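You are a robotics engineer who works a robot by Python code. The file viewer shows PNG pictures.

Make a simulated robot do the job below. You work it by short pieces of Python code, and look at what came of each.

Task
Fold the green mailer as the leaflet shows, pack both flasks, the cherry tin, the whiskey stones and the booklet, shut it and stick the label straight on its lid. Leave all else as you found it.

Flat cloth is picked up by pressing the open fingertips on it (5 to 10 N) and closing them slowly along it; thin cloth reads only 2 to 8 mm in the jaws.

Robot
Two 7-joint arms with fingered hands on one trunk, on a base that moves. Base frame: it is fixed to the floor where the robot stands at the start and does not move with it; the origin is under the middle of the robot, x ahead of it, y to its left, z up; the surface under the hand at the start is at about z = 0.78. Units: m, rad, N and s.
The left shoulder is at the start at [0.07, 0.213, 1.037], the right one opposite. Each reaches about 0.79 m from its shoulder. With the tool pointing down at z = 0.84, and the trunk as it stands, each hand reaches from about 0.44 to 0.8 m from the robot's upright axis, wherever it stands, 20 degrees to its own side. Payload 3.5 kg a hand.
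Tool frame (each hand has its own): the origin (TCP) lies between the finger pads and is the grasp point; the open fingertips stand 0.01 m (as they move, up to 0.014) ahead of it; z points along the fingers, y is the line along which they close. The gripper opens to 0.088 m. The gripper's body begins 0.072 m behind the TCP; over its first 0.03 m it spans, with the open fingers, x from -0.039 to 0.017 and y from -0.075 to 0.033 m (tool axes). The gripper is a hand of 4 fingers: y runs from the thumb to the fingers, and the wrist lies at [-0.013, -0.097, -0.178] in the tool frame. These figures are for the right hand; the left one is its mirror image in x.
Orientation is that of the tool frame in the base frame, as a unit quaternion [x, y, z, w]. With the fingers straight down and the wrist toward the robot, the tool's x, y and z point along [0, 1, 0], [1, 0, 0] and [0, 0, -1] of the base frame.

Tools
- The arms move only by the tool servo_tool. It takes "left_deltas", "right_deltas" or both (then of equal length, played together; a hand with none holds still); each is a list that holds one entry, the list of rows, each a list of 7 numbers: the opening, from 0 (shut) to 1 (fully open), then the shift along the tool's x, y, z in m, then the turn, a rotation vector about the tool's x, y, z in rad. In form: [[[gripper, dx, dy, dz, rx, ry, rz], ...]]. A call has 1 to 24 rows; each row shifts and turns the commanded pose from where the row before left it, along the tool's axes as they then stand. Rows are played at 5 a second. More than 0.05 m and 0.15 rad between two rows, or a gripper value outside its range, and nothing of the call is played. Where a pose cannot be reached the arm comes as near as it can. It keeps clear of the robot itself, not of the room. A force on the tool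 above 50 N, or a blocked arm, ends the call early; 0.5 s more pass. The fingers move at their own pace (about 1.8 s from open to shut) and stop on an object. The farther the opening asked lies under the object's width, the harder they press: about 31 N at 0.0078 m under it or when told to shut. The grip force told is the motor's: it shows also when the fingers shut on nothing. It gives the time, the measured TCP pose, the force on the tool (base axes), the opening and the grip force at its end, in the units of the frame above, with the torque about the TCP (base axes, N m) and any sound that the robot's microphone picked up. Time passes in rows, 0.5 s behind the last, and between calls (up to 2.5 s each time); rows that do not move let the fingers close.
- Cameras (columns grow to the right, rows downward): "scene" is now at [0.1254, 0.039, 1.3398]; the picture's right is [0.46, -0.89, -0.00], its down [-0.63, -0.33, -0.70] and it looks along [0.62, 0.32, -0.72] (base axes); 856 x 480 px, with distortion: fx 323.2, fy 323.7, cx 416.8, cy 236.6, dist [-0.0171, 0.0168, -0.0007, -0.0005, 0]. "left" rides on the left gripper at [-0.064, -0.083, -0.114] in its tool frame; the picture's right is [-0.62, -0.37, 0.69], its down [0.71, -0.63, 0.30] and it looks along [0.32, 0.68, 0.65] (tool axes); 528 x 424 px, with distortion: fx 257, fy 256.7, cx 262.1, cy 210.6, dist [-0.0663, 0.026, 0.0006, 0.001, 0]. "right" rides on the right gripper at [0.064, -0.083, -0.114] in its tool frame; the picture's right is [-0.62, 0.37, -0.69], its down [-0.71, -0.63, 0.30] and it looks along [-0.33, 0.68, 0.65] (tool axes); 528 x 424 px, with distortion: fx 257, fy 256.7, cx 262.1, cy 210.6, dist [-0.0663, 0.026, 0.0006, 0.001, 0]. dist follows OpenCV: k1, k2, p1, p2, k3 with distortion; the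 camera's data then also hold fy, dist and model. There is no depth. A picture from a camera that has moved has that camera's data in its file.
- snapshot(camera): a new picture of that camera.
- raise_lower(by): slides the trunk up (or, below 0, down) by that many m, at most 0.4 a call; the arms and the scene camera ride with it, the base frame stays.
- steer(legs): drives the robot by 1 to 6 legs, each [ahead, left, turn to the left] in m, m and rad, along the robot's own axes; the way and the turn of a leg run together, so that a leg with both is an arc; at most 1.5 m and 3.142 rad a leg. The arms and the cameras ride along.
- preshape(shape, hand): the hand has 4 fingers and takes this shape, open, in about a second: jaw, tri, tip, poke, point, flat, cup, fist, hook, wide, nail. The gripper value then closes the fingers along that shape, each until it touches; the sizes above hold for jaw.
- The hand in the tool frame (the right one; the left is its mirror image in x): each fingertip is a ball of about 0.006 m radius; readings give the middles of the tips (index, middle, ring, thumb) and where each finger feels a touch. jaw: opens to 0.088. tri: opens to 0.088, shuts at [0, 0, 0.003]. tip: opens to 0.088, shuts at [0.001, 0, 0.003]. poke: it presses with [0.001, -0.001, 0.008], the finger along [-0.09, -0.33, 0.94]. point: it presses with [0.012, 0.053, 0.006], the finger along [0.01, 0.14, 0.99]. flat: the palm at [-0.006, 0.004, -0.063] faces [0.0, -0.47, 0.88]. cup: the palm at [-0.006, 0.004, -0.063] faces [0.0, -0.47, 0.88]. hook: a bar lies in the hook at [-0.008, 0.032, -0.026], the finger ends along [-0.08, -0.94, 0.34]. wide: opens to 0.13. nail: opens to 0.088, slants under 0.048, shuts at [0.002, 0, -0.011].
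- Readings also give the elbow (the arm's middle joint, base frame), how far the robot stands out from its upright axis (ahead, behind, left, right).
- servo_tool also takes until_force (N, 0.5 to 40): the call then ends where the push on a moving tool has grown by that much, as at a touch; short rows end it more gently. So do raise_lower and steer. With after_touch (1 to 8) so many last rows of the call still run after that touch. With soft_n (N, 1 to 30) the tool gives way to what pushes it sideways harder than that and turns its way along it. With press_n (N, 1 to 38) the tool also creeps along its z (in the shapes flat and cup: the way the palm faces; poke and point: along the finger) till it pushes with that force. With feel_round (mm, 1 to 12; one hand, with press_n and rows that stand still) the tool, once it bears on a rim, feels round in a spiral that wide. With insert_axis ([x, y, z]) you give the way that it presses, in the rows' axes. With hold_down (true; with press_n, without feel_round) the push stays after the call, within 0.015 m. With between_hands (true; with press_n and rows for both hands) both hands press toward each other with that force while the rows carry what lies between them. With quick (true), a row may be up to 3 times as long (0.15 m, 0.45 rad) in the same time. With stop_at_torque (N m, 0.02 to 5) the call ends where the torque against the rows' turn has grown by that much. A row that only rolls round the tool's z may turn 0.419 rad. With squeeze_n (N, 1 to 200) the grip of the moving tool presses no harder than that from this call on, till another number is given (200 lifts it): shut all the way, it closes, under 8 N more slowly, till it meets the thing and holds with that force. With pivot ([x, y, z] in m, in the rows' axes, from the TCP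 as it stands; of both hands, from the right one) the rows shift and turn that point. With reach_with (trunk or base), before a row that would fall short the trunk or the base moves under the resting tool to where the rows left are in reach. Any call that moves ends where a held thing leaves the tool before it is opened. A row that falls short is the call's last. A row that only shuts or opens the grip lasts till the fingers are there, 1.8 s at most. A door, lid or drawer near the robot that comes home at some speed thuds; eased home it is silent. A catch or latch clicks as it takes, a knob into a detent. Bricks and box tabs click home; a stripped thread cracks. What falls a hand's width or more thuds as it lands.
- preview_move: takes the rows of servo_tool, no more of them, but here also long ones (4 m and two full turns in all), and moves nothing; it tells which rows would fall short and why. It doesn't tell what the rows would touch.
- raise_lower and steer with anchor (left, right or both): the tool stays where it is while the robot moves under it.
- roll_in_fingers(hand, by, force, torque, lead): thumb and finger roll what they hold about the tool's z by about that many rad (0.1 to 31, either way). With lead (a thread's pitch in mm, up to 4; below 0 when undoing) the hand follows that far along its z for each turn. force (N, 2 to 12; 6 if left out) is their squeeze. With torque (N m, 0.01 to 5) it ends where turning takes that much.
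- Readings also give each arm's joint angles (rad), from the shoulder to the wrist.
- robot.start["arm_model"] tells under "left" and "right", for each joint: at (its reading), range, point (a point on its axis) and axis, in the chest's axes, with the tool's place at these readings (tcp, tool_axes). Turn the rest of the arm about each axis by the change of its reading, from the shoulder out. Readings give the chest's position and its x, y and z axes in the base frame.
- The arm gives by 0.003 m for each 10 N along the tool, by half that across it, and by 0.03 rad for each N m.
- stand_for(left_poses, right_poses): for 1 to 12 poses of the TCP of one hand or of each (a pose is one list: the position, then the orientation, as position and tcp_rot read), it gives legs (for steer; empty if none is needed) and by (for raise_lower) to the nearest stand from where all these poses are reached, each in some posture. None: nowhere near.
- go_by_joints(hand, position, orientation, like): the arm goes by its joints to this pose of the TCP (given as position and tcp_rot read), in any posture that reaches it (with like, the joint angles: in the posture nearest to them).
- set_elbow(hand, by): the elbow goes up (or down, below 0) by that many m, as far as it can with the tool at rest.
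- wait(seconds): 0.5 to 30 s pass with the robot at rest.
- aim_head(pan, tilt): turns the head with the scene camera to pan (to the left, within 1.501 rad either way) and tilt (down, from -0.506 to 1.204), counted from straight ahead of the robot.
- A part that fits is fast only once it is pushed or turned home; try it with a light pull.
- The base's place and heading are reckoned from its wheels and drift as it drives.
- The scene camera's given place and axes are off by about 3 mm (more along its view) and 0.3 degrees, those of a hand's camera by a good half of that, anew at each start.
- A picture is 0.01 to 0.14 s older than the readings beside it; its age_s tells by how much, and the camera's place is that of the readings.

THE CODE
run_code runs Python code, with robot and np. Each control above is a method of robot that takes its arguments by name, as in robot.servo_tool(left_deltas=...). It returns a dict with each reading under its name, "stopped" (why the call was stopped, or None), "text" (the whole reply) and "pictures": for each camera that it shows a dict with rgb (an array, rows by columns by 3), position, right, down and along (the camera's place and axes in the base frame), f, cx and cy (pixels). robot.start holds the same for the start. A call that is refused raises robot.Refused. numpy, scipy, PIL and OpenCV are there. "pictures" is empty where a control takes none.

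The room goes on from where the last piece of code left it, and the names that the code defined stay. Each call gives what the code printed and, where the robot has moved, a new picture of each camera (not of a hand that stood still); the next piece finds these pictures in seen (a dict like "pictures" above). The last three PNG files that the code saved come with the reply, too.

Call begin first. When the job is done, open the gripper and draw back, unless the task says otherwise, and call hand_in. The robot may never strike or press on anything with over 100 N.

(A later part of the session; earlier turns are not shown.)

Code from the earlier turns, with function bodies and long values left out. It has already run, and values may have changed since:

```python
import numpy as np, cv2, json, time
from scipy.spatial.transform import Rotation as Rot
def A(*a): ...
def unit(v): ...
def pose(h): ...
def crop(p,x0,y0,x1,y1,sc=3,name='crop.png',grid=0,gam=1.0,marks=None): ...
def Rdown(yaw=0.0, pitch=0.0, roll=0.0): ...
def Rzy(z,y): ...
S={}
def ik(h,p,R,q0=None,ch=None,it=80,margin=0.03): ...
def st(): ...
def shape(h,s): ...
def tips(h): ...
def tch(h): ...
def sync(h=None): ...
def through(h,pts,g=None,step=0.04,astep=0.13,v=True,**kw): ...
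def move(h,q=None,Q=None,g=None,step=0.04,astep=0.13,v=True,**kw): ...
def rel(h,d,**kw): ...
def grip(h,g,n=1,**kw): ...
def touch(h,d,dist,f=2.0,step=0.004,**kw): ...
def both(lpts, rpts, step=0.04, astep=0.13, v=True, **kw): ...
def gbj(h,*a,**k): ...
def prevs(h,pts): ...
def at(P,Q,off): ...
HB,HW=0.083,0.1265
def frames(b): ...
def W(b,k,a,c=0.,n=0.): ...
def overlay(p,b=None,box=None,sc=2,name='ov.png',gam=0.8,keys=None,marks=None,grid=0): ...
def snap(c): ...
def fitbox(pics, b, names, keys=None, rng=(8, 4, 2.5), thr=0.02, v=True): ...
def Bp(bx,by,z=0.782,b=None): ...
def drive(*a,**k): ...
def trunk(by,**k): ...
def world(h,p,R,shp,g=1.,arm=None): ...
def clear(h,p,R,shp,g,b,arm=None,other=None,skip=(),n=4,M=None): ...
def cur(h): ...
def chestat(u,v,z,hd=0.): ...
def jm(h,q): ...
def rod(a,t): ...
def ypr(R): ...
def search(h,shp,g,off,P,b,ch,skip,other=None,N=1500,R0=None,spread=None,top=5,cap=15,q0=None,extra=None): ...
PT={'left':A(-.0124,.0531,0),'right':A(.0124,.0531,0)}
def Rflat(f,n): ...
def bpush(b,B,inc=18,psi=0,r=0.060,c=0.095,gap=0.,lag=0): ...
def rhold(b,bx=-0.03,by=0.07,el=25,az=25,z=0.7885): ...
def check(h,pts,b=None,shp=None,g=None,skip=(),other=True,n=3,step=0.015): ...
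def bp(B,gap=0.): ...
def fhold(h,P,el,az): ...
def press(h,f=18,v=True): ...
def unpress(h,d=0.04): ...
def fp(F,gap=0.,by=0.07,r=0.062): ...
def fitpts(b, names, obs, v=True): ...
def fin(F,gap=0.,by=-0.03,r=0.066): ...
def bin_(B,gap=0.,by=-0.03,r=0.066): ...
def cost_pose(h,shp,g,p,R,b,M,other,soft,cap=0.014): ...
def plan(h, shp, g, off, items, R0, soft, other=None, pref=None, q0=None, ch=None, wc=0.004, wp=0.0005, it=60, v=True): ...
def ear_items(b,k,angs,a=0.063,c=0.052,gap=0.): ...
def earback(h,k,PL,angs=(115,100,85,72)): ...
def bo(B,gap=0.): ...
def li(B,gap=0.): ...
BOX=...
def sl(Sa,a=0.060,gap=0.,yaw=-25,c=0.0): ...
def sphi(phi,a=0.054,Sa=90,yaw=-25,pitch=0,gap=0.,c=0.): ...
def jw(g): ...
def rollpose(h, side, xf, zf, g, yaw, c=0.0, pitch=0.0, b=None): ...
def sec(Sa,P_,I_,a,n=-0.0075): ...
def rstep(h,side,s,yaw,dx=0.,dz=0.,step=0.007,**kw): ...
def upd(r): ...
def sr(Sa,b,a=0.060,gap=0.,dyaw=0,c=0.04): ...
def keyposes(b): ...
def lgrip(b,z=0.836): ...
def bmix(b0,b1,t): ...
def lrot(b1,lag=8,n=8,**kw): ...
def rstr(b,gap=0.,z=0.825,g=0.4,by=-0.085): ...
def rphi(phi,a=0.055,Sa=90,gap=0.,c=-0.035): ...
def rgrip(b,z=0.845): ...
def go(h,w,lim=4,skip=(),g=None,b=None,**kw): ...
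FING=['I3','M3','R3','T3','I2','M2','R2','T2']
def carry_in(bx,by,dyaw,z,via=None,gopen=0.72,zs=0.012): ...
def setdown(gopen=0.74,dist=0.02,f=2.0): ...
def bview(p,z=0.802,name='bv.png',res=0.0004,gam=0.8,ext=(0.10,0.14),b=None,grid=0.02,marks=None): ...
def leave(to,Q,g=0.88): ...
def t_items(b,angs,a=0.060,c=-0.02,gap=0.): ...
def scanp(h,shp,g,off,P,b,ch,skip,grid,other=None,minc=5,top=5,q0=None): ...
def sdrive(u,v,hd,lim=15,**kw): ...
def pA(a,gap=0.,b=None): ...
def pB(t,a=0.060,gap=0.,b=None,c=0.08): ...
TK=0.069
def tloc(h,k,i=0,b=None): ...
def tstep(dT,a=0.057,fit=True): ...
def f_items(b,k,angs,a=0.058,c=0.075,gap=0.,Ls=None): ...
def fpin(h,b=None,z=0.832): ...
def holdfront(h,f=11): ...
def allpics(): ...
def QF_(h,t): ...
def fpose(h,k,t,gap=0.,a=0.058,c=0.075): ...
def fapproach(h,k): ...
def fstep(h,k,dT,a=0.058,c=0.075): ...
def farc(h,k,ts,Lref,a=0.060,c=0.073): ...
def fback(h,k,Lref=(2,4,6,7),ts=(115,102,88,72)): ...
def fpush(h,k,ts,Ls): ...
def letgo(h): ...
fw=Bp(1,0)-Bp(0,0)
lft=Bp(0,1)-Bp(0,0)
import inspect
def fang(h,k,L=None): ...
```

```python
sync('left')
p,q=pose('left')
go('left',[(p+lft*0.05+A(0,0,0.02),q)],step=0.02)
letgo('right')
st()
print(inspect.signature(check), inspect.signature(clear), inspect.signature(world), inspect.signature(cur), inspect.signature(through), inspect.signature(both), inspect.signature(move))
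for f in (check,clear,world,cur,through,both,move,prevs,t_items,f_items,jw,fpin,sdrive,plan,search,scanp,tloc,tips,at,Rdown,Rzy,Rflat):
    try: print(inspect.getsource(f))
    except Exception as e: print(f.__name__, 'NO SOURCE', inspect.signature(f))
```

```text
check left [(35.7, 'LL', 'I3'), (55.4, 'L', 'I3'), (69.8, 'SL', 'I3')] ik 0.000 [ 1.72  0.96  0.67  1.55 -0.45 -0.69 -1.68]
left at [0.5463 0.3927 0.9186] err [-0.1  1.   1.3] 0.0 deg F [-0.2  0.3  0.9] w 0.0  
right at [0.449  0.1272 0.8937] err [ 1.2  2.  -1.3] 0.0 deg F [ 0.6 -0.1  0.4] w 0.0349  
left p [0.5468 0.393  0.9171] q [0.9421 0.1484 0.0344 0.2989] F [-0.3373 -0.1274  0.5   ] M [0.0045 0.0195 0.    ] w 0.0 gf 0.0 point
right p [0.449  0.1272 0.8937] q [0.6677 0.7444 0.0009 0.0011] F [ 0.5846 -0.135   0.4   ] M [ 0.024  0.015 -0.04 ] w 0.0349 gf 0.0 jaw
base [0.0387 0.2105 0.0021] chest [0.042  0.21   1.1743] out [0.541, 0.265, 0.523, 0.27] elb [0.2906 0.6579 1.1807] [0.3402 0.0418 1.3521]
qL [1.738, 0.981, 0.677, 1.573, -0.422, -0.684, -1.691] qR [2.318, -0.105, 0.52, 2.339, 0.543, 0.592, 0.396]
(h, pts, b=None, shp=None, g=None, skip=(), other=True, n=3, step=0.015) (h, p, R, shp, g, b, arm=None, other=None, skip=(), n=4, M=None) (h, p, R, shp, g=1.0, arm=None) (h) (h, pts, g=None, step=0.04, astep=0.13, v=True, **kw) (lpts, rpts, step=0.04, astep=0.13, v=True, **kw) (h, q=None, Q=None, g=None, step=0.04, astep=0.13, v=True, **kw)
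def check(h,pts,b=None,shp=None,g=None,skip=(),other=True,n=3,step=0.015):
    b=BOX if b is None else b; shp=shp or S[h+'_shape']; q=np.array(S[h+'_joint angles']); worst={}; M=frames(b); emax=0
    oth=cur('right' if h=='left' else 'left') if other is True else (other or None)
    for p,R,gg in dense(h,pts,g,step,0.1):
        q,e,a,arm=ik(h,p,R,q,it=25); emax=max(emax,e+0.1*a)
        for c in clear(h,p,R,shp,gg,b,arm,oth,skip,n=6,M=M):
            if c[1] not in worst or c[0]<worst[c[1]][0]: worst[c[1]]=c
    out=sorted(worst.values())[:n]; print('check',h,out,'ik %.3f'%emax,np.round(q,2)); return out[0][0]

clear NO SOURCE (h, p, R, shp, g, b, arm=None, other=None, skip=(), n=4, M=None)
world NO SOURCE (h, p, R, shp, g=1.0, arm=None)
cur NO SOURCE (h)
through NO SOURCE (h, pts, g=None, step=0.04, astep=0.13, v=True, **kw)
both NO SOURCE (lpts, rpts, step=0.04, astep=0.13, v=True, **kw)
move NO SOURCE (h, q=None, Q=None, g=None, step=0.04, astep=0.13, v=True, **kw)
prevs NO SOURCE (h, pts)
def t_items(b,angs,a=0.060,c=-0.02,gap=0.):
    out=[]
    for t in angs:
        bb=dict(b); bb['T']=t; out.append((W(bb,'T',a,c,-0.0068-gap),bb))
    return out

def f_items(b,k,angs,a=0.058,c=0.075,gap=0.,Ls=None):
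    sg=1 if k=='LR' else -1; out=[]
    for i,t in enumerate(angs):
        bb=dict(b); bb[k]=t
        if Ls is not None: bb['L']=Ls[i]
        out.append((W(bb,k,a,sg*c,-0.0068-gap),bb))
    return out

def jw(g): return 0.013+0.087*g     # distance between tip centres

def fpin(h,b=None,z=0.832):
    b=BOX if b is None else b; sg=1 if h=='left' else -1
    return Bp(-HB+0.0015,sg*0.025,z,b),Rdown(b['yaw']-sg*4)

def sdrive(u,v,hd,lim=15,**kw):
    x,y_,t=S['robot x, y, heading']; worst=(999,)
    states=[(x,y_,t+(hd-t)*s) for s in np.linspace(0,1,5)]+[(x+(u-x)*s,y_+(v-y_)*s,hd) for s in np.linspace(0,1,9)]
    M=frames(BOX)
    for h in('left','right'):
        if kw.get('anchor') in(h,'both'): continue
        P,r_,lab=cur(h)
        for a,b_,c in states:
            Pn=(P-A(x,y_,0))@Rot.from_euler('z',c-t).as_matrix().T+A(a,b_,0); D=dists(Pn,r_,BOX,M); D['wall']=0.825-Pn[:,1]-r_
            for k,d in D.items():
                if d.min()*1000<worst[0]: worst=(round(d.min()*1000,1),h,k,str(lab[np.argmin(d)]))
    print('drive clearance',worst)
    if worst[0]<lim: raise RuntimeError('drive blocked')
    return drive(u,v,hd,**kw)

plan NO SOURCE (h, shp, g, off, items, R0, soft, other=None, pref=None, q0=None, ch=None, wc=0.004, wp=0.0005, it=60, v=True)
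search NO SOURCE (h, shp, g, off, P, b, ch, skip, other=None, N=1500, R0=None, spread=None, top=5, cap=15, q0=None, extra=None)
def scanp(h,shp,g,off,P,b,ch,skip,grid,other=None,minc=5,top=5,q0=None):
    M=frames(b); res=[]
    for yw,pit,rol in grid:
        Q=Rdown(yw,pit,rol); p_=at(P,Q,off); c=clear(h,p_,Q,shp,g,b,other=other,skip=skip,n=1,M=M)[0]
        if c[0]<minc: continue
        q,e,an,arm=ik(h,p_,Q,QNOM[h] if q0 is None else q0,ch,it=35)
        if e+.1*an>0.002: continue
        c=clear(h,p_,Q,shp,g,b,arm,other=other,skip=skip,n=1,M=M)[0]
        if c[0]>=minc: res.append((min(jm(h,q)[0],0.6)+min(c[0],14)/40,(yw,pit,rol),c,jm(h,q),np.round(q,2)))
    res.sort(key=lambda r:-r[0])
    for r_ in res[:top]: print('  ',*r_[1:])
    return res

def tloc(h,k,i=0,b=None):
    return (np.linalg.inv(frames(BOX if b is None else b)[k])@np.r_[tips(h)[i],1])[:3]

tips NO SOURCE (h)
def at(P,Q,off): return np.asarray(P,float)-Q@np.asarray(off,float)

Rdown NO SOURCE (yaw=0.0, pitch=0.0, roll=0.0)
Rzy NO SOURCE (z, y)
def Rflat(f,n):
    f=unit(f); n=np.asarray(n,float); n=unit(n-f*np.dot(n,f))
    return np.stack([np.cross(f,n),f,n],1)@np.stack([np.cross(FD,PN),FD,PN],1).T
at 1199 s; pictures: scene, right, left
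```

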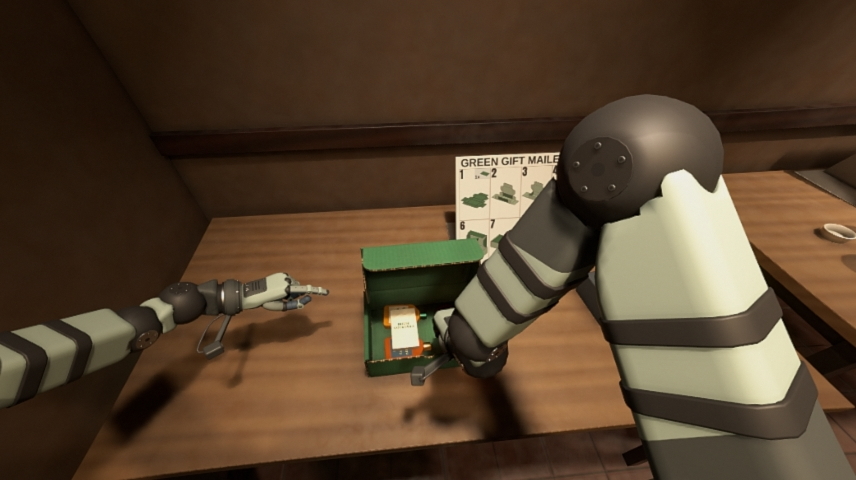

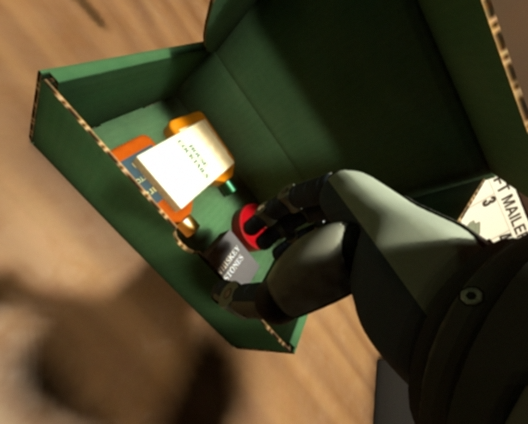

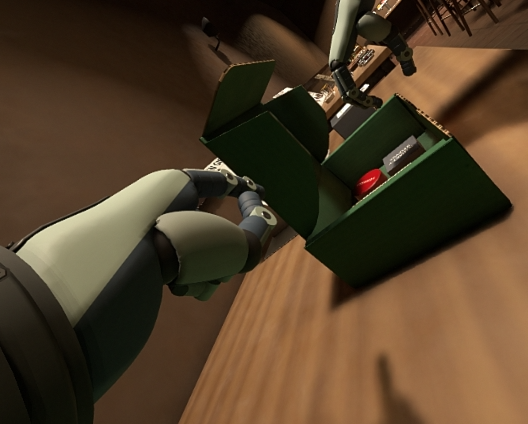

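```python
for k,v in list(globals().items()):
    if isinstance(v,dict) and 'LL' in v and k not in('BOX','b_'): 
        print(k,type(v['LL']))
        if not np.isscalar(v['LL']) and len(str(v['LL']))<900: print({kk:np.round(v[kk],4).tolist() if isinstance(v[kk],(list,np.ndarray)) else v[kk] for kk in('F','L','T','LL','SL') if kk in v})
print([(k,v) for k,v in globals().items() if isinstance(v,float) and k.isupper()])
print(FING)
b=dict(BOX); b['x']=0;b['y']=0;b['yaw']=0; b['L']=90;b['T']=90;b['LL']=90
print('hinge',W(b,'L',0,0,0),'corner',W(b,'T',0,0,0),'tip',W(b,'T',TK,0,0),'front top',W(b,'F',0.08,0,0),W(b,'F',0.0,0,0), 'outer n',W(b,'L',0.1,0,-0.01),W(b,'T',0.03,0,-0.01))
p,q=pose('right'); print(np.round((tips('right')-p)@q,4))
P,r_,lab=world('right',A(0,0,0),np.eye(3),'jaw',0.6)
for a,b_,c in zip(P,r_,lab): print(c,np.round(a,3),round(b_,4))
```

```text
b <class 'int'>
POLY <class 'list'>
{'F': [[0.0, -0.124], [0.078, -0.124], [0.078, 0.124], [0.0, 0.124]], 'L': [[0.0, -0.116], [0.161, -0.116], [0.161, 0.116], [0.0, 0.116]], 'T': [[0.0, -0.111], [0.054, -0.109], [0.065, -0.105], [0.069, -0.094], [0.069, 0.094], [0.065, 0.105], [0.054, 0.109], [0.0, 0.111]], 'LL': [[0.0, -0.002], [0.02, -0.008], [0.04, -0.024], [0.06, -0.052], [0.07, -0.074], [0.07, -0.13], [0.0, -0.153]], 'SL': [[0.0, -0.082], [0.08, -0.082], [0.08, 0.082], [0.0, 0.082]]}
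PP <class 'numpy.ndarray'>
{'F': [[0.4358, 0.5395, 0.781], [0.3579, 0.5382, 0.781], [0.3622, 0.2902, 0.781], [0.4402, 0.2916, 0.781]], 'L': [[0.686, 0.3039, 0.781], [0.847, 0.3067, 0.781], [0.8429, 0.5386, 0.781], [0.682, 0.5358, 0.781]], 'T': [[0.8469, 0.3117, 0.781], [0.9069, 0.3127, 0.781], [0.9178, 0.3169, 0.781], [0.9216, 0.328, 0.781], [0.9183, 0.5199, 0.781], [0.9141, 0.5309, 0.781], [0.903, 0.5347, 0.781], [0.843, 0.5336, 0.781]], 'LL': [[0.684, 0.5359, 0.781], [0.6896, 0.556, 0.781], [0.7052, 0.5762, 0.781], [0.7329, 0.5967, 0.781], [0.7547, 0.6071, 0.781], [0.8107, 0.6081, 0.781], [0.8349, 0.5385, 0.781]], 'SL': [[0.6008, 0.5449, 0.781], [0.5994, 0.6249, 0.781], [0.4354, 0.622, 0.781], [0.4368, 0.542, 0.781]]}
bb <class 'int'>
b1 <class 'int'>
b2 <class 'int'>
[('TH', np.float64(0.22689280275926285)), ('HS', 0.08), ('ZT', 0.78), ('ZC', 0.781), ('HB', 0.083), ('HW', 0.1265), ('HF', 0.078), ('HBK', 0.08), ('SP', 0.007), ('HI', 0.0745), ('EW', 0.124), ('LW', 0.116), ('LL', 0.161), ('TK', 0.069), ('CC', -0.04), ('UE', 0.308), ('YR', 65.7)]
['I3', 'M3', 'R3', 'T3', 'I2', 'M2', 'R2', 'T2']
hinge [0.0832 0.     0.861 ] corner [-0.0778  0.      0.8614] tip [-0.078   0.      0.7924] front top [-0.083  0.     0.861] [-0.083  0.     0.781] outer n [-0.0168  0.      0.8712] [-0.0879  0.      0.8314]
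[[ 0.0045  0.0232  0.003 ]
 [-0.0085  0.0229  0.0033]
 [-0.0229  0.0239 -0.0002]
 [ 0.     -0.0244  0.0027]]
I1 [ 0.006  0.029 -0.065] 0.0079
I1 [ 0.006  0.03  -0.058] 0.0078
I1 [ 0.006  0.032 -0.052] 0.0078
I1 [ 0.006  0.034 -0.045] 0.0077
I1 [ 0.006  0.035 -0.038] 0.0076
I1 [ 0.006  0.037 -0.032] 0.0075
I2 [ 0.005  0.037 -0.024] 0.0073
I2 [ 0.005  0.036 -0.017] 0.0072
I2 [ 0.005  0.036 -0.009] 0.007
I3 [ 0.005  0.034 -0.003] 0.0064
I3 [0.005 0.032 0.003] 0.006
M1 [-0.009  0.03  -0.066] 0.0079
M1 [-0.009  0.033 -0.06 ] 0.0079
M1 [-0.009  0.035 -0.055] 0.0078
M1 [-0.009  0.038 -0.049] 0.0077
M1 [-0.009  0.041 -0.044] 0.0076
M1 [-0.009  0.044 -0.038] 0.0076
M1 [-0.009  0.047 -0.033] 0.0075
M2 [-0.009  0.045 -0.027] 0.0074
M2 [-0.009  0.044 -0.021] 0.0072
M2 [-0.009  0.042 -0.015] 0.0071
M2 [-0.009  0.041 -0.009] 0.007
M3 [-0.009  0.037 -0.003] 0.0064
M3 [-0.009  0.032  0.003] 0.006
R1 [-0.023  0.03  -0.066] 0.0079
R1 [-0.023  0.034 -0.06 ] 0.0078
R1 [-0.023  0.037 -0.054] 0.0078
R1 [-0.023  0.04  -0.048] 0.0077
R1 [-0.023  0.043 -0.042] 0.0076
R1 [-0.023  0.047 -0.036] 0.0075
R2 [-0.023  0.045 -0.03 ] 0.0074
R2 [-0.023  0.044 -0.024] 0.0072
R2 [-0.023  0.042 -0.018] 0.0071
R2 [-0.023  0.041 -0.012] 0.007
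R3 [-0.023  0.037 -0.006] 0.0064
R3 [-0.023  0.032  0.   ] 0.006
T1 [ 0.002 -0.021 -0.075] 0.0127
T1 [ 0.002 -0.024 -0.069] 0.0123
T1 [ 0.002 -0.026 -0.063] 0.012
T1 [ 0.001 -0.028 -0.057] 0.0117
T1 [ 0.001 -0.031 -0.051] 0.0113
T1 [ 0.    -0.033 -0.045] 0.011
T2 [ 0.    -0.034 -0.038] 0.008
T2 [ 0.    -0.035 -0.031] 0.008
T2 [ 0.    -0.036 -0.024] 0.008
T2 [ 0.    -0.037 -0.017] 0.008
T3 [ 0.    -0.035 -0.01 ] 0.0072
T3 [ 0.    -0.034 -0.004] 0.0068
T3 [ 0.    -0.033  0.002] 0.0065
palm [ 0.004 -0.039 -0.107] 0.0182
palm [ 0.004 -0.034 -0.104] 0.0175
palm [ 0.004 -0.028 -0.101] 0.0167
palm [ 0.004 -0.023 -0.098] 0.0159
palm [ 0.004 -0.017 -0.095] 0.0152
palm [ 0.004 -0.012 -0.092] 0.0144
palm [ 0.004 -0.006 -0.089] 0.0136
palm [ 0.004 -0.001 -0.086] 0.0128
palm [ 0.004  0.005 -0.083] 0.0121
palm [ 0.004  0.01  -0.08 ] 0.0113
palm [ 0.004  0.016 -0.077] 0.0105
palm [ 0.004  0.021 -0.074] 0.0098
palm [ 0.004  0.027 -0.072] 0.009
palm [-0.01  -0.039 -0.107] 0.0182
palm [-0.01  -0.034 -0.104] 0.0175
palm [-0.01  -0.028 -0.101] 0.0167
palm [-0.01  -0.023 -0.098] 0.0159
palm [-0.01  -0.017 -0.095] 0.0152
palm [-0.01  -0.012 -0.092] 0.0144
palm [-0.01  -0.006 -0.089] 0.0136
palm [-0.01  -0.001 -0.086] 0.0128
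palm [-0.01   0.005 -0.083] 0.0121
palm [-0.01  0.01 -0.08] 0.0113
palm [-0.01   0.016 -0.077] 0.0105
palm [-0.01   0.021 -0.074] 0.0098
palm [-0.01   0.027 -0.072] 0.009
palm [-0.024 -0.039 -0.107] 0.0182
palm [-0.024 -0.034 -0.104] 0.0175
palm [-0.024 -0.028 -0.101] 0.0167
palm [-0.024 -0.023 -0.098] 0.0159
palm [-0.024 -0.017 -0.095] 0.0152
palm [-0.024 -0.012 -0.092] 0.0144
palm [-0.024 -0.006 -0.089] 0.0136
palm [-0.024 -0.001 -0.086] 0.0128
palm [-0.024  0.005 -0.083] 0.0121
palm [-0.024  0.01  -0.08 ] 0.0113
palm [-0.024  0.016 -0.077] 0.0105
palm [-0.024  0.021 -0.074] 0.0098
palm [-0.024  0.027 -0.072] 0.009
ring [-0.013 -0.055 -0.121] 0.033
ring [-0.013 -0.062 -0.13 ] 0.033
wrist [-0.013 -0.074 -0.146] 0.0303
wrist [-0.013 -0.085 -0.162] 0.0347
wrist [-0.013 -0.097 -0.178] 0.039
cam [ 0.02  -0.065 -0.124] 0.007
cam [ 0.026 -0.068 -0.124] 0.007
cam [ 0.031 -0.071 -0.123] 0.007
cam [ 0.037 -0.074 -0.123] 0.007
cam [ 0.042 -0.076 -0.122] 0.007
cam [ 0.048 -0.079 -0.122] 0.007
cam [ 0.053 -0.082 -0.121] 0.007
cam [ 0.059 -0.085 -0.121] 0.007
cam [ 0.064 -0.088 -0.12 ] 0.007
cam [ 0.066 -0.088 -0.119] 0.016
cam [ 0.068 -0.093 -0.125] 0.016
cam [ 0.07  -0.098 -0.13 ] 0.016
at 1199 s; pictures: none, as the robot has not moved
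```

```python
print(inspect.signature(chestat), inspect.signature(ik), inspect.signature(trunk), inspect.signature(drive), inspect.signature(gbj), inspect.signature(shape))
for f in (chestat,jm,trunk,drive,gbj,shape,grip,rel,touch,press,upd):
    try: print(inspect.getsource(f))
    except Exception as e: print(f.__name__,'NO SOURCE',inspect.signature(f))
def fork(L,T,sf,a,gf=0.,gt=0.,c=0.,b=None):
    b=dict(BOX if b is None else b); b['L']=L; b['T']=T
    Pf=W(b,'L',0.161-sf,c,-0.0072-gf); Pt=W(b,'T',a,c,-0.0072-gt)
    y=unit(Pf-Pt); x=unit(W(b,'L',0.1,0.1,0)-W(b,'L',0.1,0,0))
    if np.dot(x,lft)<0: x=-x
    z=np.cross(x,y); Q=np.stack([x,y,z],1); g=(np.linalg.norm(Pf-Pt)-0.013)/0.087
    return (Pf+Pt)/2-z*0.003,Q,g,b
for L_,T_,sf,a in[(7,72,0.015,0.05),(15,80,0.015,0.05),(25,90,0.02,0.05),(40,97,0.03,0.047),(55,104,0.04,0.045),(65,105,0.045,0.045),(69,105,0.045,0.045)]:
    p,Q,g,b=fork(L_,T_,sf,a); print(L_,T_,np.round(p,3),'tilt',round(np.degrees(np.arctan2(-Q[2,2],Q[:,2]@fw))),'g',round(g,2),clear('right',p,Q,'jaw',g,b,n=3))
print(S['chest position'] if 'chest position' in S else [k for k in S])
```

```text
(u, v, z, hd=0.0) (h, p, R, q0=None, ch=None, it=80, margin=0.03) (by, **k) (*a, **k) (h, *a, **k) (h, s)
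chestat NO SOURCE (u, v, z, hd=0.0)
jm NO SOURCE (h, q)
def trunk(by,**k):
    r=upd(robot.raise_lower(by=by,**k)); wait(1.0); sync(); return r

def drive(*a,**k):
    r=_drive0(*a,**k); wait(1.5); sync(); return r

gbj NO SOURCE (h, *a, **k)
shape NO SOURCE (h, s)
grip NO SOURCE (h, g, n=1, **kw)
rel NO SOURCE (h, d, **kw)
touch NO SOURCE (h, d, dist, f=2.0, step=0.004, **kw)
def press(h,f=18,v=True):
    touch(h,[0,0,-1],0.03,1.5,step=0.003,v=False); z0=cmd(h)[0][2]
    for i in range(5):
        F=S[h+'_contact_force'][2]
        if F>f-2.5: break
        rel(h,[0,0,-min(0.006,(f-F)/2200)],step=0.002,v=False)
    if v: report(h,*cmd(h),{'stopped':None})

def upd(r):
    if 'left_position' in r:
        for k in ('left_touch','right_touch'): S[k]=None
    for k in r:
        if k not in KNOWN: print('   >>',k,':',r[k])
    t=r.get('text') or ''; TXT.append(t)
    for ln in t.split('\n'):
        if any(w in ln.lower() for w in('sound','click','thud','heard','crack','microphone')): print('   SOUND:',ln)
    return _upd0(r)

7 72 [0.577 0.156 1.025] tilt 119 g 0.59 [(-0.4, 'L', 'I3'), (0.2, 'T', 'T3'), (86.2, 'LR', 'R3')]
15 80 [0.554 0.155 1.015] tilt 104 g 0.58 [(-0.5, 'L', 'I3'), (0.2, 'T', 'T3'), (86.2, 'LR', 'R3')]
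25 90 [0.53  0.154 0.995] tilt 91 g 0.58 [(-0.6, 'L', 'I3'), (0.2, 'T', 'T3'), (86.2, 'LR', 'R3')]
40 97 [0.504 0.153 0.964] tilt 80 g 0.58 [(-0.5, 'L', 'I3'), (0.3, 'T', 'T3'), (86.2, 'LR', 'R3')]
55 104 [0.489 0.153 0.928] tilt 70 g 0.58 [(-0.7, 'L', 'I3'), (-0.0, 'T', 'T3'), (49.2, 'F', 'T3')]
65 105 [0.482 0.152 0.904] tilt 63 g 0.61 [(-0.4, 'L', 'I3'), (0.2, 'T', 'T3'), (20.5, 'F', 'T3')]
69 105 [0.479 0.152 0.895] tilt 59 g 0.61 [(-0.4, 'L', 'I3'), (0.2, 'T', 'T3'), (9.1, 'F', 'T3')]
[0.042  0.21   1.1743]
at 1199 s; pictures: none, as the robot has not moved
```

```python
KEY=[(7,72,0.015,0.05),(15,80,0.015,0.05),(25,90,0.02,0.05),(40,97,0.03,0.047),(55,104,0.04,0.045),(65,105,0.045,0.045),(69,105,0.045,0.045)]
for u in(0.039,-0.03,-0.08):
  for z in(1.10,1.174,1.25):
    ch=chestat(u,0.21,z); q=np.array(S['right_joint angles']); out=[]
    for k in KEY[::-1]:
        p,Q,g,b=fork(*k); q,e,an,arm=ik('right',p,Q,q,ch,it=60); m=jm('right',q); out.append((round(e+0.1*an,3),round(float(m[0]),2),m[1]))
    print(u,z,out[::-1])
print(S['chest axes'] if 'chest axes' in S else [k for k in S])
```

```text
0.039 1.1 [(0.0, 0.34, 2), (0.0, 0.43, 5), (0.0, 0.46, 5), (0.0, 0.29, 4), (0.0, 0.14, 4), (0.0, 0.04, 5), (0.013, 0.03, 2)]
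0.039 1.174 [(0.0, 0.4, 2), (0.0, 0.55, 5), (0.0, 0.51, 4), (0.0, 0.3, 4), (0.0, 0.18, 2), (0.012, 0.03, 2), (0.024, 0.03, 2)]
0.039 1.25 [(0.0, 0.38, 2), (0.0, 0.49, 2), (0.0, 0.47, 2), (0.0, 0.34, 2), (0.0, 0.09, 2), (0.015, 0.03, 2), (0.027, 0.03, 2)]
-0.03 1.1 [(0.0, 0.14, 2), (0.0, 0.33, 2), (0.0, 0.42, 2), (0.0, 0.4, 2), (0.0, 0.28, 2), (0.0, 0.13, 2), (0.0, 0.03, 2)]
-0.03 1.174 [(0.0, 0.18, 2), (0.0, 0.34, 2), (0.0, 0.39, 2), (0.0, 0.34, 2), (0.0, 0.22, 2), (0.0, 0.1, 2), (0.0, 0.03, 2)]
-0.03 1.25 [(0.0, 0.18, 2), (0.0, 0.24, 2), (0.0, 0.23, 2), (0.0, 0.15, 2), (0.0, 0.07, 2), (0.0, 0.04, 2), (0.0, 0.03, 2)]
-0.08 1.1 [(0.027, 0.16, 2), (0.0, 0.21, 2), (0.0, 0.3, 2), (0.0, 0.3, 2), (0.0, 0.23, 2), (0.0, 0.15, 2), (0.0, 0.1, 2)]
-0.08 1.174 [(0.017, 0.16, 2), (0.0, 0.2, 2), (0.0, 0.23, 2), (0.0, 0.2, 2), (0.0, 0.12, 2), (0.0, 0.08, 2), (0.0, 0.06, 2)]
-0.08 1.25 [(0.015, 0.15, 2), (0.0, 0.16, 2), (0.0, 0.14, 2), (0.0, 0.08, 2), (0.0, 0.03, 2), (0.0, 0.03, 2), (0.0, 0.05, 2)]
[[ 1.      0.0042 -0.0029]
 [-0.0042  1.     -0.0014]
 [ 0.003   0.0014  1.    ]]
at 1199 s; pictures: none, as the robot has not moved
```

```python
KEY=[(7,72,0.015,0.05),(15,80,0.015,0.05),(25,90,0.02,0.05),(40,97,0.028,0.047),(55,104,0.045,0.045),(65,105,0.055,0.045),(69,105,0.055,0.045)]
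for c in(0,-0.04):
 for (u,hd) in((0.039,0),(0.0,0),(0.0,0.2),(-0.03,0.2),(-0.03,0.35)):
  for z in(1.10,1.174):
    ch=chestat(u,0.21,z,hd); q=np.array(S['right_joint angles']); out=[]
    for k in KEY[::-1]:
        p,Q,g,b=fork(*k,c=c); q,e,an,arm=ik('right',p,Q,q,ch,it=60); m=jm('right',q); out.append((round(e+0.1*an,3),round(float(m[0]),2),m[1]))
    print(c,u,hd,z,max(o[0] for o in out),[o[1:] for o in out[::-1]])
```

```text
0 0.039 0 1.1 0.0 [(0.33, 2), (0.51, 1), (0.45, 1), (0.26, 4), (0.17, 4), (0.15, 4), (0.03, 2)]
0 0.039 0 1.174 0.006 [(0.4, 2), (0.56, 5), (0.51, 4), (0.28, 4), (0.25, 4), (0.11, 2), (0.03, 2)]
0 0.0 0 1.1 0.0 [(0.21, 2), (0.36, 2), (0.37, 1), (0.35, 1), (0.25, 2), (0.14, 2), (0.03, 2)]
0 0.0 0 1.174 0.0 [(0.25, 2), (0.39, 2), (0.43, 2), (0.34, 2), (0.22, 2), (0.12, 2), (0.03, 2)]
0 0.0 0.2 1.1 0.0 [(0.47, 2), (0.36, 1), (0.27, 1), (0.21, 4), (0.12, 4), (0.1, 4), (0.03, 2)]
0 0.0 0.2 1.174 0.0 [(0.55, 2), (0.54, 1), (0.45, 4), (0.23, 4), (0.2, 4), (0.17, 2), (0.03, 2)]
0 -0.03 0.2 1.1 0.0 [(0.41, 2), (0.41, 1), (0.3, 1), (0.3, 1), (0.22, 4), (0.2, 4), (0.13, 2)]
0 -0.03 0.2 1.174 0.0 [(0.43, 2), (0.48, 2), (0.46, 1), (0.33, 4), (0.26, 2), (0.15, 2), (0.06, 2)]
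0 -0.03 0.35 1.1 0.0 [(0.5, 1), (0.3, 1), (0.19, 1), (0.19, 4), (0.09, 4), (0.07, 4), (0.06, 4)]
0 -0.03 0.35 1.174 0.0 [(0.59, 1), (0.43, 1), (0.37, 1), (0.2, 4), (0.17, 4), (0.16, 2), (0.03, 2)]
-0.04 0.039 0 1.1 0.0 [(0.4, 2), (0.42, 1), (0.34, 1), (0.19, 4), (0.1, 4), (0.07, 4), (0.03, 2)]
-0.04 0.039 0 1.174 0.004 [(0.46, 2), (0.59, 1), (0.44, 4), (0.21, 4), (0.18, 4), (0.15, 2), (0.03, 2)]
-0.04 0.0 0 1.1 0.0 [(0.28, 2), (0.42, 2), (0.32, 1), (0.31, 1), (0.24, 4), (0.21, 4), (0.13, 2)]
-0.04 0.0 0 1.174 0.0 [(0.3, 2), (0.37, 2), (0.38, 2), (0.31, 2), (0.21, 2), (0.13, 2), (0.05, 2)]
-0.04 0.0 0.2 1.1 0.001 [(0.32, 5), (0.41, 5), (0.44, 1), (0.17, 4), (0.07, 4), (0.04, 4), (0.03, 4)]
-0.04 0.0 0.2 1.174 0.0 [(0.57, 2), (0.45, 1), (0.4, 4), (0.17, 4), (0.14, 4), (0.16, 4), (0.03, 2)]
-0.04 -0.03 0.2 1.1 0.0 [(0.47, 2), (0.37, 1), (0.26, 1), (0.26, 1), (0.17, 4), (0.14, 4), (0.13, 4)]
-0.04 -0.03 0.2 1.174 0.0 [(0.47, 2), (0.49, 1), (0.41, 1), (0.28, 4), (0.24, 4), (0.26, 4), (0.19, 2)]
-0.04 -0.03 0.35 1.1 0.005 [(0.06, 5), (0.17, 5), (0.2, 5), (0.16, 4), (0.05, 4), (0.03, 4), (0.03, 4)]
-0.04 -0.03 0.35 1.174 0.0 [(0.55, 1), (0.38, 1), (0.32, 1), (0.16, 4), (0.12, 4), (0.14, 4), (0.08, 2)]
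at 1199 s; pictures: none, as the robot has not moved
```

```python
from scipy.optimize import brentq
def Qt(tilt,b=None):
    b=BOX if b is None else b; yw=np.radians(b['yaw']); f_=A(np.cos(yw),np.sin(yw),0); l_=A(-np.sin(yw),np.cos(yw),0); t=np.radians(tilt)
    z=f_*np.cos(t)-A(0,0,1)*np.sin(t); return np.stack([l_,np.cross(z,l_),z],1)
GF=0.95
def fork2(L,T,a=0.05,tilt=None,gf=0.,gt=0.,c=0.02,b=None,g=None):
    g=GF if g is None else g
    b=dict(BOX if b is None else b); b['L']=L; b['T']=T; Pt=W(b,'T',a,c,-0.0074-gt); Mi=np.linalg.inv(frames(b)['L'])
    def fl(t): return (Mi@np.r_[Pt+Qt(t,b)[:,1]*jw(g),1])[:3]
    if tilt is None: tilt=brentq(lambda t: fl(t)[2]+0.0074+gf,50,160)
    Q=Qt(tilt,b); return at(Pt,Q,(0,-jw(g)/2,0.002)),Q,tilt,fl(tilt),b
KEY=[(7,72,0.05,100),(15,77,0.05,100),(25,82,0.05,100),(35,87,0.05,100),(45,92,0.05,None),(52,98,0.05,None),(58,104,0.05,None),(65,105,0.05,None),(68,105,0.05,None)]
q=np.array(S['right_joint angles'])
for k in KEY:
    p,Q,t,f_,b=fork2(*k); q,e,an,arm=ik('right',p,Q,q,it=60)
    print(k[:2],np.round(p,3),round(t),np.round(f_,3),clear('right',p,Q,'jaw',GF,b,arm,n=3),round(e+.1*an,3),jm('right',q))
Pst=Bp(HB+0.0015+0.007,0.085,0.84)
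grid=[(y,p_,r) for y in(-95,-85,-75,-65) for p_ in(20,35,50,65) for r in(-60,-30,0,30,60)]
res=scanp('left','point',0.0,PT['left'],Bp(HB+0.0015+0.014,0.085,0.84),BOX,None,[],grid,minc=4,top=8,q0=np.array(S['left_joint angles']))
print(ypr(pose('left')[1]))
```

```text
(7, 72) [0.594 0.177 1.031] 100 [ 0.156  0.02  -0.046] [(0.5, 'T', 'T3'), (38.5, 'L', 'I3'), (94.7, 'LL', 'I3')] 0.0 (0.32, 2)
(15, 77) [0.57  0.176 1.016] 100 [ 0.139  0.02  -0.04 ] [(0.5, 'T', 'T3'), (32.0, 'L', 'I3'), (91.9, 'LL', 'I3')] 0.0 (0.33, 2)
(25, 82) [0.543 0.175 0.993] 100 [ 0.121  0.02  -0.03 ] [(0.5, 'T', 'T3'), (22.2, 'L', 'M3'), (88.5, 'LL', 'I3')] 0.0 (0.34, 2)
(35, 87) [0.523 0.174 0.967] 100 [ 0.104  0.02  -0.018] [(0.4, 'T', 'T3'), (10.3, 'L', 'M3'), (85.5, 'LL', 'I3')] 0.0 (0.33, 2)
(45, 92) [0.508 0.173 0.939] 98 [ 0.09   0.02  -0.007] [(-0.6, 'L', 'M3'), (0.2, 'T', 'T3'), (78.8, 'F', 'T3')] 0.0 (0.3, 2)
(52, 98) [0.503 0.173 0.922] 91 [ 0.085  0.02  -0.007] [(-0.6, 'L', 'M3'), (0.2, 'T', 'T3'), (55.6, 'F', 'T3')] 0.0 (0.24, 2)
(58, 104) [0.502 0.173 0.908] 85 [ 0.08   0.02  -0.007] [(-0.6, 'L', 'M3'), (0.1, 'T', 'T3'), (36.2, 'F', 'T3')] 0.0 (0.17, 2)
(65, 105) [0.498 0.173 0.893] 78 [ 0.079  0.02  -0.007] [(-0.6, 'L', 'M3'), (0.1, 'T', 'T3'), (16.0, 'F', 'T3')] 0.0 (0.05, 2)
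(68, 105) [0.497 0.173 0.887] 75 [ 0.079  0.02  -0.007] [(-0.6, 'L', 'M3'), (0.1, 'T', 'T3'), (7.4, 'F', 'T3')] 0.0 (0.03, 2)
   (-85, 20, 0) (4.4, 'B', 'T3') (0.67, 4) [ 1.38  0.33  0.83  0.71 -0.33 -0.95 -1.61]
   (-85, 35, 0) (4.3, 'B', 'T3') (0.16, 4) [ 1.11  0.17  1.33  0.2   0.   -1.33 -2.03]
[-72.  35.  -2.]
at 1199 s; pictures: none, as the robot has not moved
```

```python
DY=10.
def Qt(tilt,b=None):
    b=BOX if b is None else b; yw=np.radians(b['yaw']); f_=A(np.cos(yw),np.sin(yw),0); l_=A(-np.sin(yw),np.cos(yw),0); t=np.radians(tilt)
    z=f_*np.cos(t)-A(0,0,1)*np.sin(t); return np.stack([l_,np.cross(z,l_),z],1)@Rot.from_euler('z',-DY,degrees=True).as_matrix()
def fork2(L,T,a=0.05,tilt=None,gf=0.,gt=0.,c=0.0,b=None,g=None):
    g=GF if g is None else g
    b=dict(BOX if b is None else b); b['L']=L; b['T']=T; Pt=W(b,'T',a,c,-0.0074-gt); Mi=np.linalg.inv(frames(b)['L'])
    def fl(t):
        Q=Qt(t,b); o=[(Mi@np.r_[Pt+Q@A(x_,jw(g),z_),1])[:3] for x_,z_ in((0.005,0.001),(-0.009,0.002),(-0.023,-0.001))]
        return max(o,key=lambda v:v[2])
    if tilt is None: tilt=brentq(lambda t: fl(t)[2]+0.0074+gf,50,160)
    Q=Qt(tilt,b); return at(Pt,Q,(0,-jw(g)/2,0.002)),Q,tilt,fl(tilt),b
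for z in(1.174,1.13):
  q=np.array(S['right_joint angles']); ch=chestat(0.039,0.21,z)
  for k in KEY[::2]:
    p,Q,t,f_,b=fork2(*k); q,e,an,arm=ik('right',p,Q,q,ch,it=60)
    print(k[:2],np.round(p,3),round(t),np.round(f_,3),clear('right',p,Q,'jaw',GF,b,arm,n=3),round(e+.1*an,3),jm('right',q))
p0,Q0,_,_,_=fork2(7,71,0.05,100,gt=0.035)
p,q=pose('right'); sync('right')
w=[(A(0.42,0.125,0.93),q,0.4),(A(0.43,0.13,1.00),Qt(92),0.6),(A(0.46,0.14,1.075),Qt(97),GF),(p0+A(0,0,0.01),Q0,GF)]
go('right',w,g=0.4,step=0.03,lim=10)
pics=allpics(); BOX.update(fitbox(pics,dict(BOX),['x','y','yaw','L','T','LL','LR'],rng=(7,3))); st()
```

```text
(7, 72) [0.594 0.165 1.032] 100 [ 0.155  0.022 -0.044] [(0.5, 'T', 'T3'), (36.3, 'L', 'I3'), (97.0, 'LL', 'I3')] 0.0 (0.4, 2)
(25, 82) [0.543 0.163 0.993] 100 [ 0.121  0.022 -0.028] [(0.5, 'T', 'T3'), (20.4, 'L', 'I3'), (91.3, 'LL', 'I3')] 0.0 (0.43, 2)
(45, 92) [0.508 0.162 0.94 ] 96 [ 0.093  0.022 -0.007] [(0.2, 'T', 'T3'), (0.6, 'L', 'I3'), (78.8, 'F', 'T3')] 0.0 (0.4, 2)
(58, 104) [0.502 0.161 0.909] 83 [ 0.083  0.022 -0.007] [(0.1, 'T', 'T3'), (0.6, 'L', 'I3'), (36.1, 'F', 'T3')] 0.0 (0.29, 2)
(68, 105) [0.496 0.161 0.888] 73 [ 0.082  0.022 -0.007] [(0.1, 'T', 'T3'), (0.6, 'L', 'I3'), (7.4, 'F', 'T3')] 0.0 (0.12, 2)
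(7, 72) [0.594 0.165 1.032] 100 [ 0.155  0.022 -0.044] [(0.5, 'T', 'T3'), (36.3, 'L', 'I3'), (97.0, 'LL', 'I3')] 0.0 (0.41, 2)
(25, 82) [0.543 0.163 0.993] 100 [ 0.121  0.022 -0.028] [(0.5, 'T', 'T3'), (20.4, 'L', 'I3'), (91.3, 'LL', 'I3')] 0.0 (0.43, 1)
(45, 92) [0.508 0.162 0.94 ] 96 [ 0.093  0.022 -0.007] [(0.2, 'T', 'T3'), (0.6, 'L', 'I3'), (78.8, 'F', 'T3')] 0.0 (0.44, 2)
(58, 104) [0.502 0.161 0.909] 83 [ 0.083  0.022 -0.007] [(0.1, 'T', 'T3'), (0.6, 'L', 'I3'), (36.1, 'F', 'T3')] 0.0 (0.31, 4)
(68, 105) [0.496 0.161 0.888] 73 [ 0.082  0.022 -0.007] [(0.1, 'T', 'T3'), (0.6, 'L', 'I3'), (7.4, 'F', 'T3')] 0.0 (0.16, 2)
check right [(20.9, 'T', 'R2'), (36.4, 'F', 'I3'), (37.5, 'L', 'M3')] ik 0.000 [ 2.47  0.02  0.57  1.52  0.45 -0.49 -0.16]
right at [0.6006 0.1645 1.0771] err [-0.9 -0.8  0.5] 0.3 deg F [0.1 0.5 0. ] w 0.0811  
fit {'x': 0.5286, 'y': 0.1547, 'yaw': 2.2108, 'L': 5.2405, 'T': 72.6339, 'LL': 96.0591, 'LR': 98.1909} n 465 med px 1.06
left p [0.547  0.3924 0.9171] q [0.9421 0.1484 0.0344 0.2989] F [ 0.577  -1.0569  0.5   ] M [-0.0052  0.0217 -0.02  ] w 0.0 gf 0.0 point
right p [0.6006 0.1645 1.0771] q [ 0.6246  0.7759 -0.0599 -0.0662] F [0.1125 0.4872 0.    ] M [-0.0075  0.012   0.    ] w 0.0811 gf 0.0 jaw
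base [0.0387 0.2105 0.0021] chest [0.0426 0.2094 1.1736] out [0.633, 0.265, 0.524, 0.275] elb [0.2876 0.6583 1.1803] [0.3059 0.0065 1.3948]
qL [1.737, 0.981, 0.675, 1.576, -0.422, -0.682, -1.695] qR [2.487, 0.021, 0.565, 1.536, 0.454, -0.487, -0.157]
at 1202 s; pictures: scene, right
```

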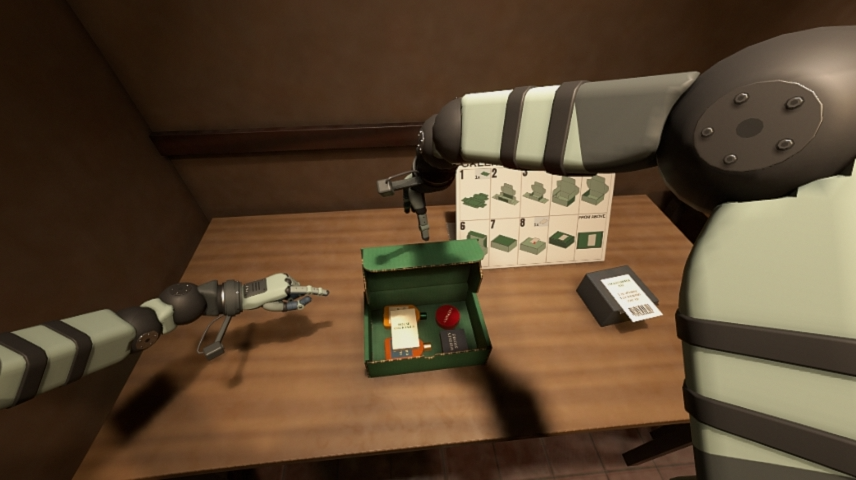

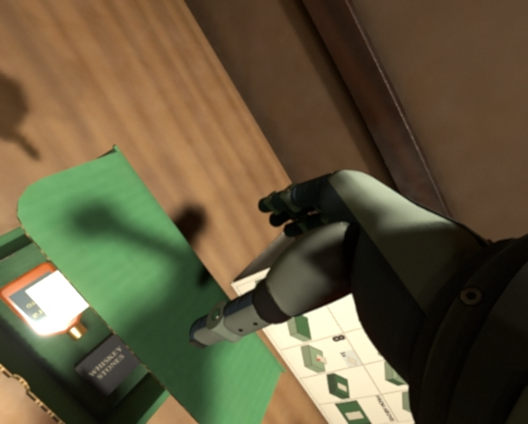

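```python
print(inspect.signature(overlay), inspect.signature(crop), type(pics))
from PIL import Image
def ov(pics,b=None):
    b=BOX if b is None else b
    for i,p in enumerate(pics if isinstance(pics,(list,tuple)) else pics.values()):
        try: overlay(p,b,name='ov%d.png'%i)
        except Exception as e: print(e)
```

```text
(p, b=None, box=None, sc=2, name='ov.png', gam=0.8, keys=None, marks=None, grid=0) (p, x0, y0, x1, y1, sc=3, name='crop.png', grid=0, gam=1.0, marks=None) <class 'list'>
at 1202 s; pictures: none, as the robot has not moved
```

```python
ps=snap('scene'); pl=snap('left')
overlay(ps,BOX,box=(340,220,510,390),sc=5,name='ov0.png'); overlay(pl,BOX,box=(170,40,528,320),sc=3,name='ov1.png',gam=0.6)
crop(ps,340,220,510,390,sc=5,name='c0.png',gam=0.7)
```

```text
at 1202 s; pictures: ov0.png, ov1.png, c0.png
```

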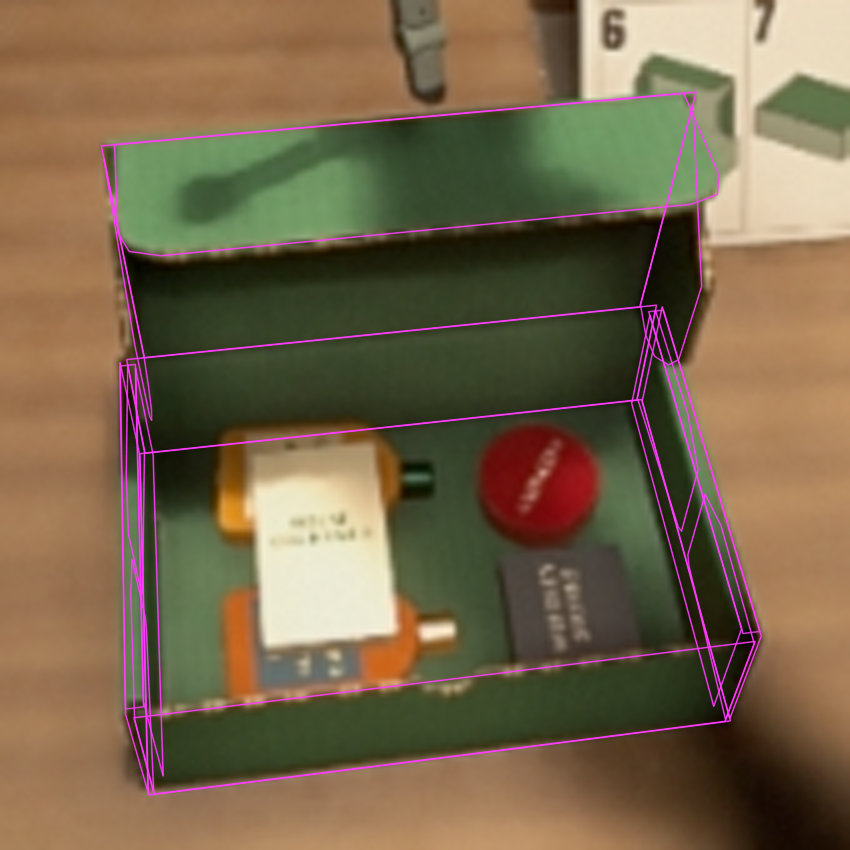

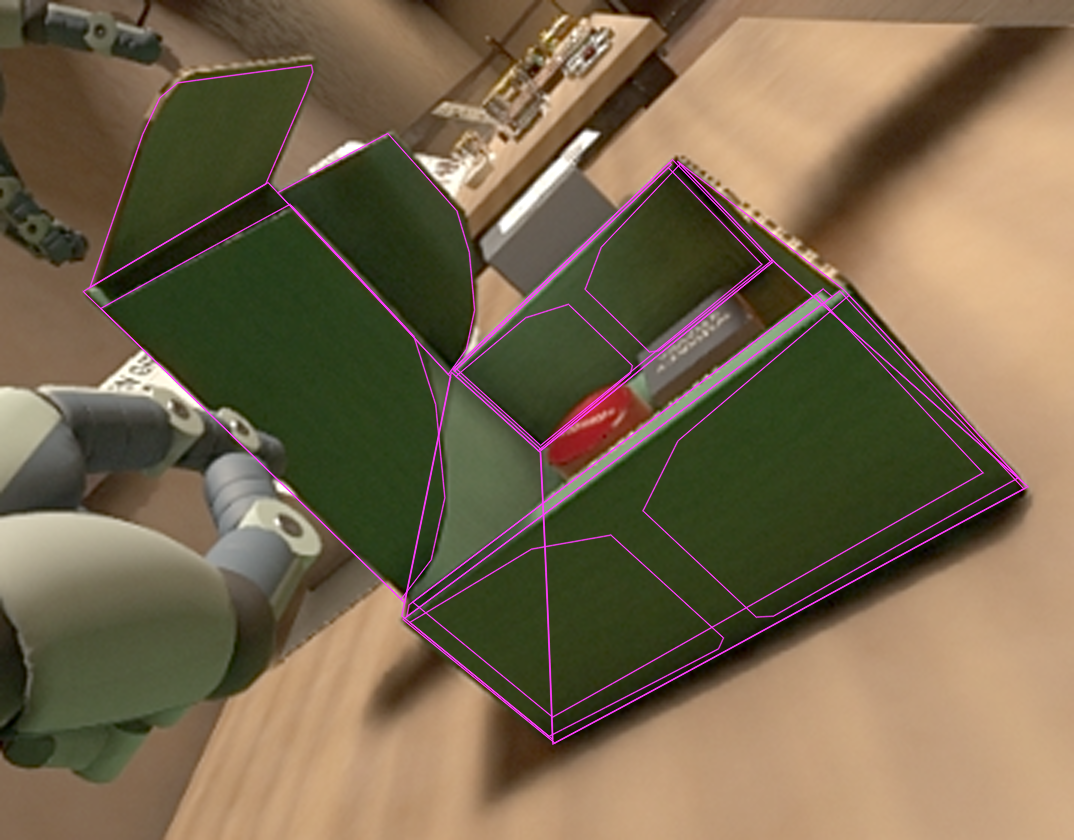

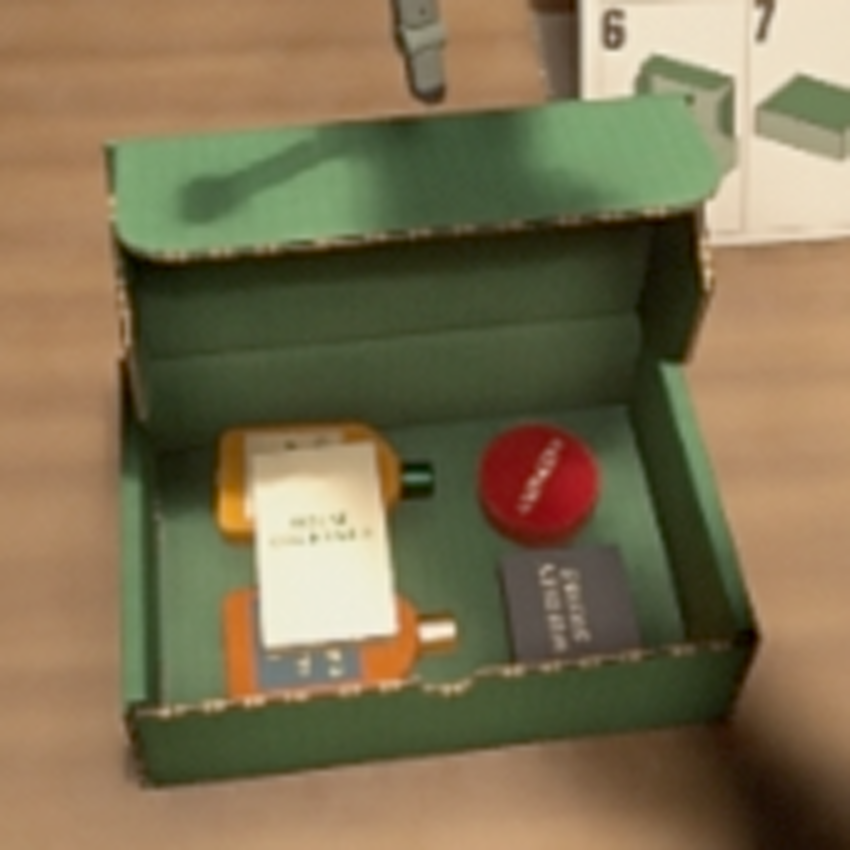

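```python
BOX['x']=0.530; BOX['LL']=94; BOX['LR']=94
def lstep(L,T,a=0.05,tilt=None,gf=0.,gt=0.,fit=True,names=('x','y','yaw','L','T'),step=0.005):
    p,Q,t,f_,b=fork2(L,T,a,tilt,gf,gt)
    r=move('right',p,Q,step=step,astep=0.05,v=False)
    pics=allpics(); bb=dict(BOX); bb['L']=L; bb['T']=T
    if fit: bb=fitbox(pics,bb,list(names),rng=(8,4,2.5)); BOX.update(bb)
    print('  aim',L,T,'tilt',round(t),'F',np.round(S['right_contact_force'],1),'thumb on T',np.round(tloc('right','T',3),4),'idx on L',np.round(tloc('right','L',0),4),'w',S['right_gripper_width'] if 'right_gripper_width' in S else '',tch('right'),'LF',np.round(S['left_contact_force'],1))
    return pics
sync('right')
pics=lstep(6,72,tilt=100,gt=0.008,step=0.01)
pics=lstep(12,74,tilt=100)
pics=lstep(20,78,tilt=100)
```

```text
fit {'x': 0.5276, 'y': 0.1549, 'yaw': 1.5906, 'L': 4.8299, 'T': 72.9431} n 421 med px 1.05
  aim 6 72 tilt 100 F [ 0.2  0.3 -0.2] thumb on T [ 0.0503  0.0004 -0.0143] idx on L [ 0.165   0.023  -0.0451] w  None LF [-0.1  0.1 -0.1]
fit {'x': 0.5278, 'y': 0.1547, 'yaw': 1.6971, 'L': 10.6552, 'T': 75.1788} n 396 med px 0.96
  aim 12 74 tilt 100 F [ 0.  -1.1  0.5] thumb on T [ 0.0533 -0.0001 -0.0073] idx on L [ 0.1476  0.0221 -0.0369] w  {'T': array([0.5287, 0.1547, 1.0252])} LF [-0.1  0.2 -0.8]
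fit {'x': 0.5296, 'y': 0.1546, 'yaw': 2.6197, 'L': 17.7619, 'T': 82.3859} n 396 med px 1.14
  aim 20 78 tilt 100 F [0.2 0.3 1.4] thumb on T [ 0.0536 -0.0006 -0.0097] idx on L [ 0.1337  0.0193 -0.0275] w  {'T': array([0.5119, 0.1535, 1.0084])} LF [ 0.2  1.  -0.4]
at 1208 s; pictures: scene, right
```

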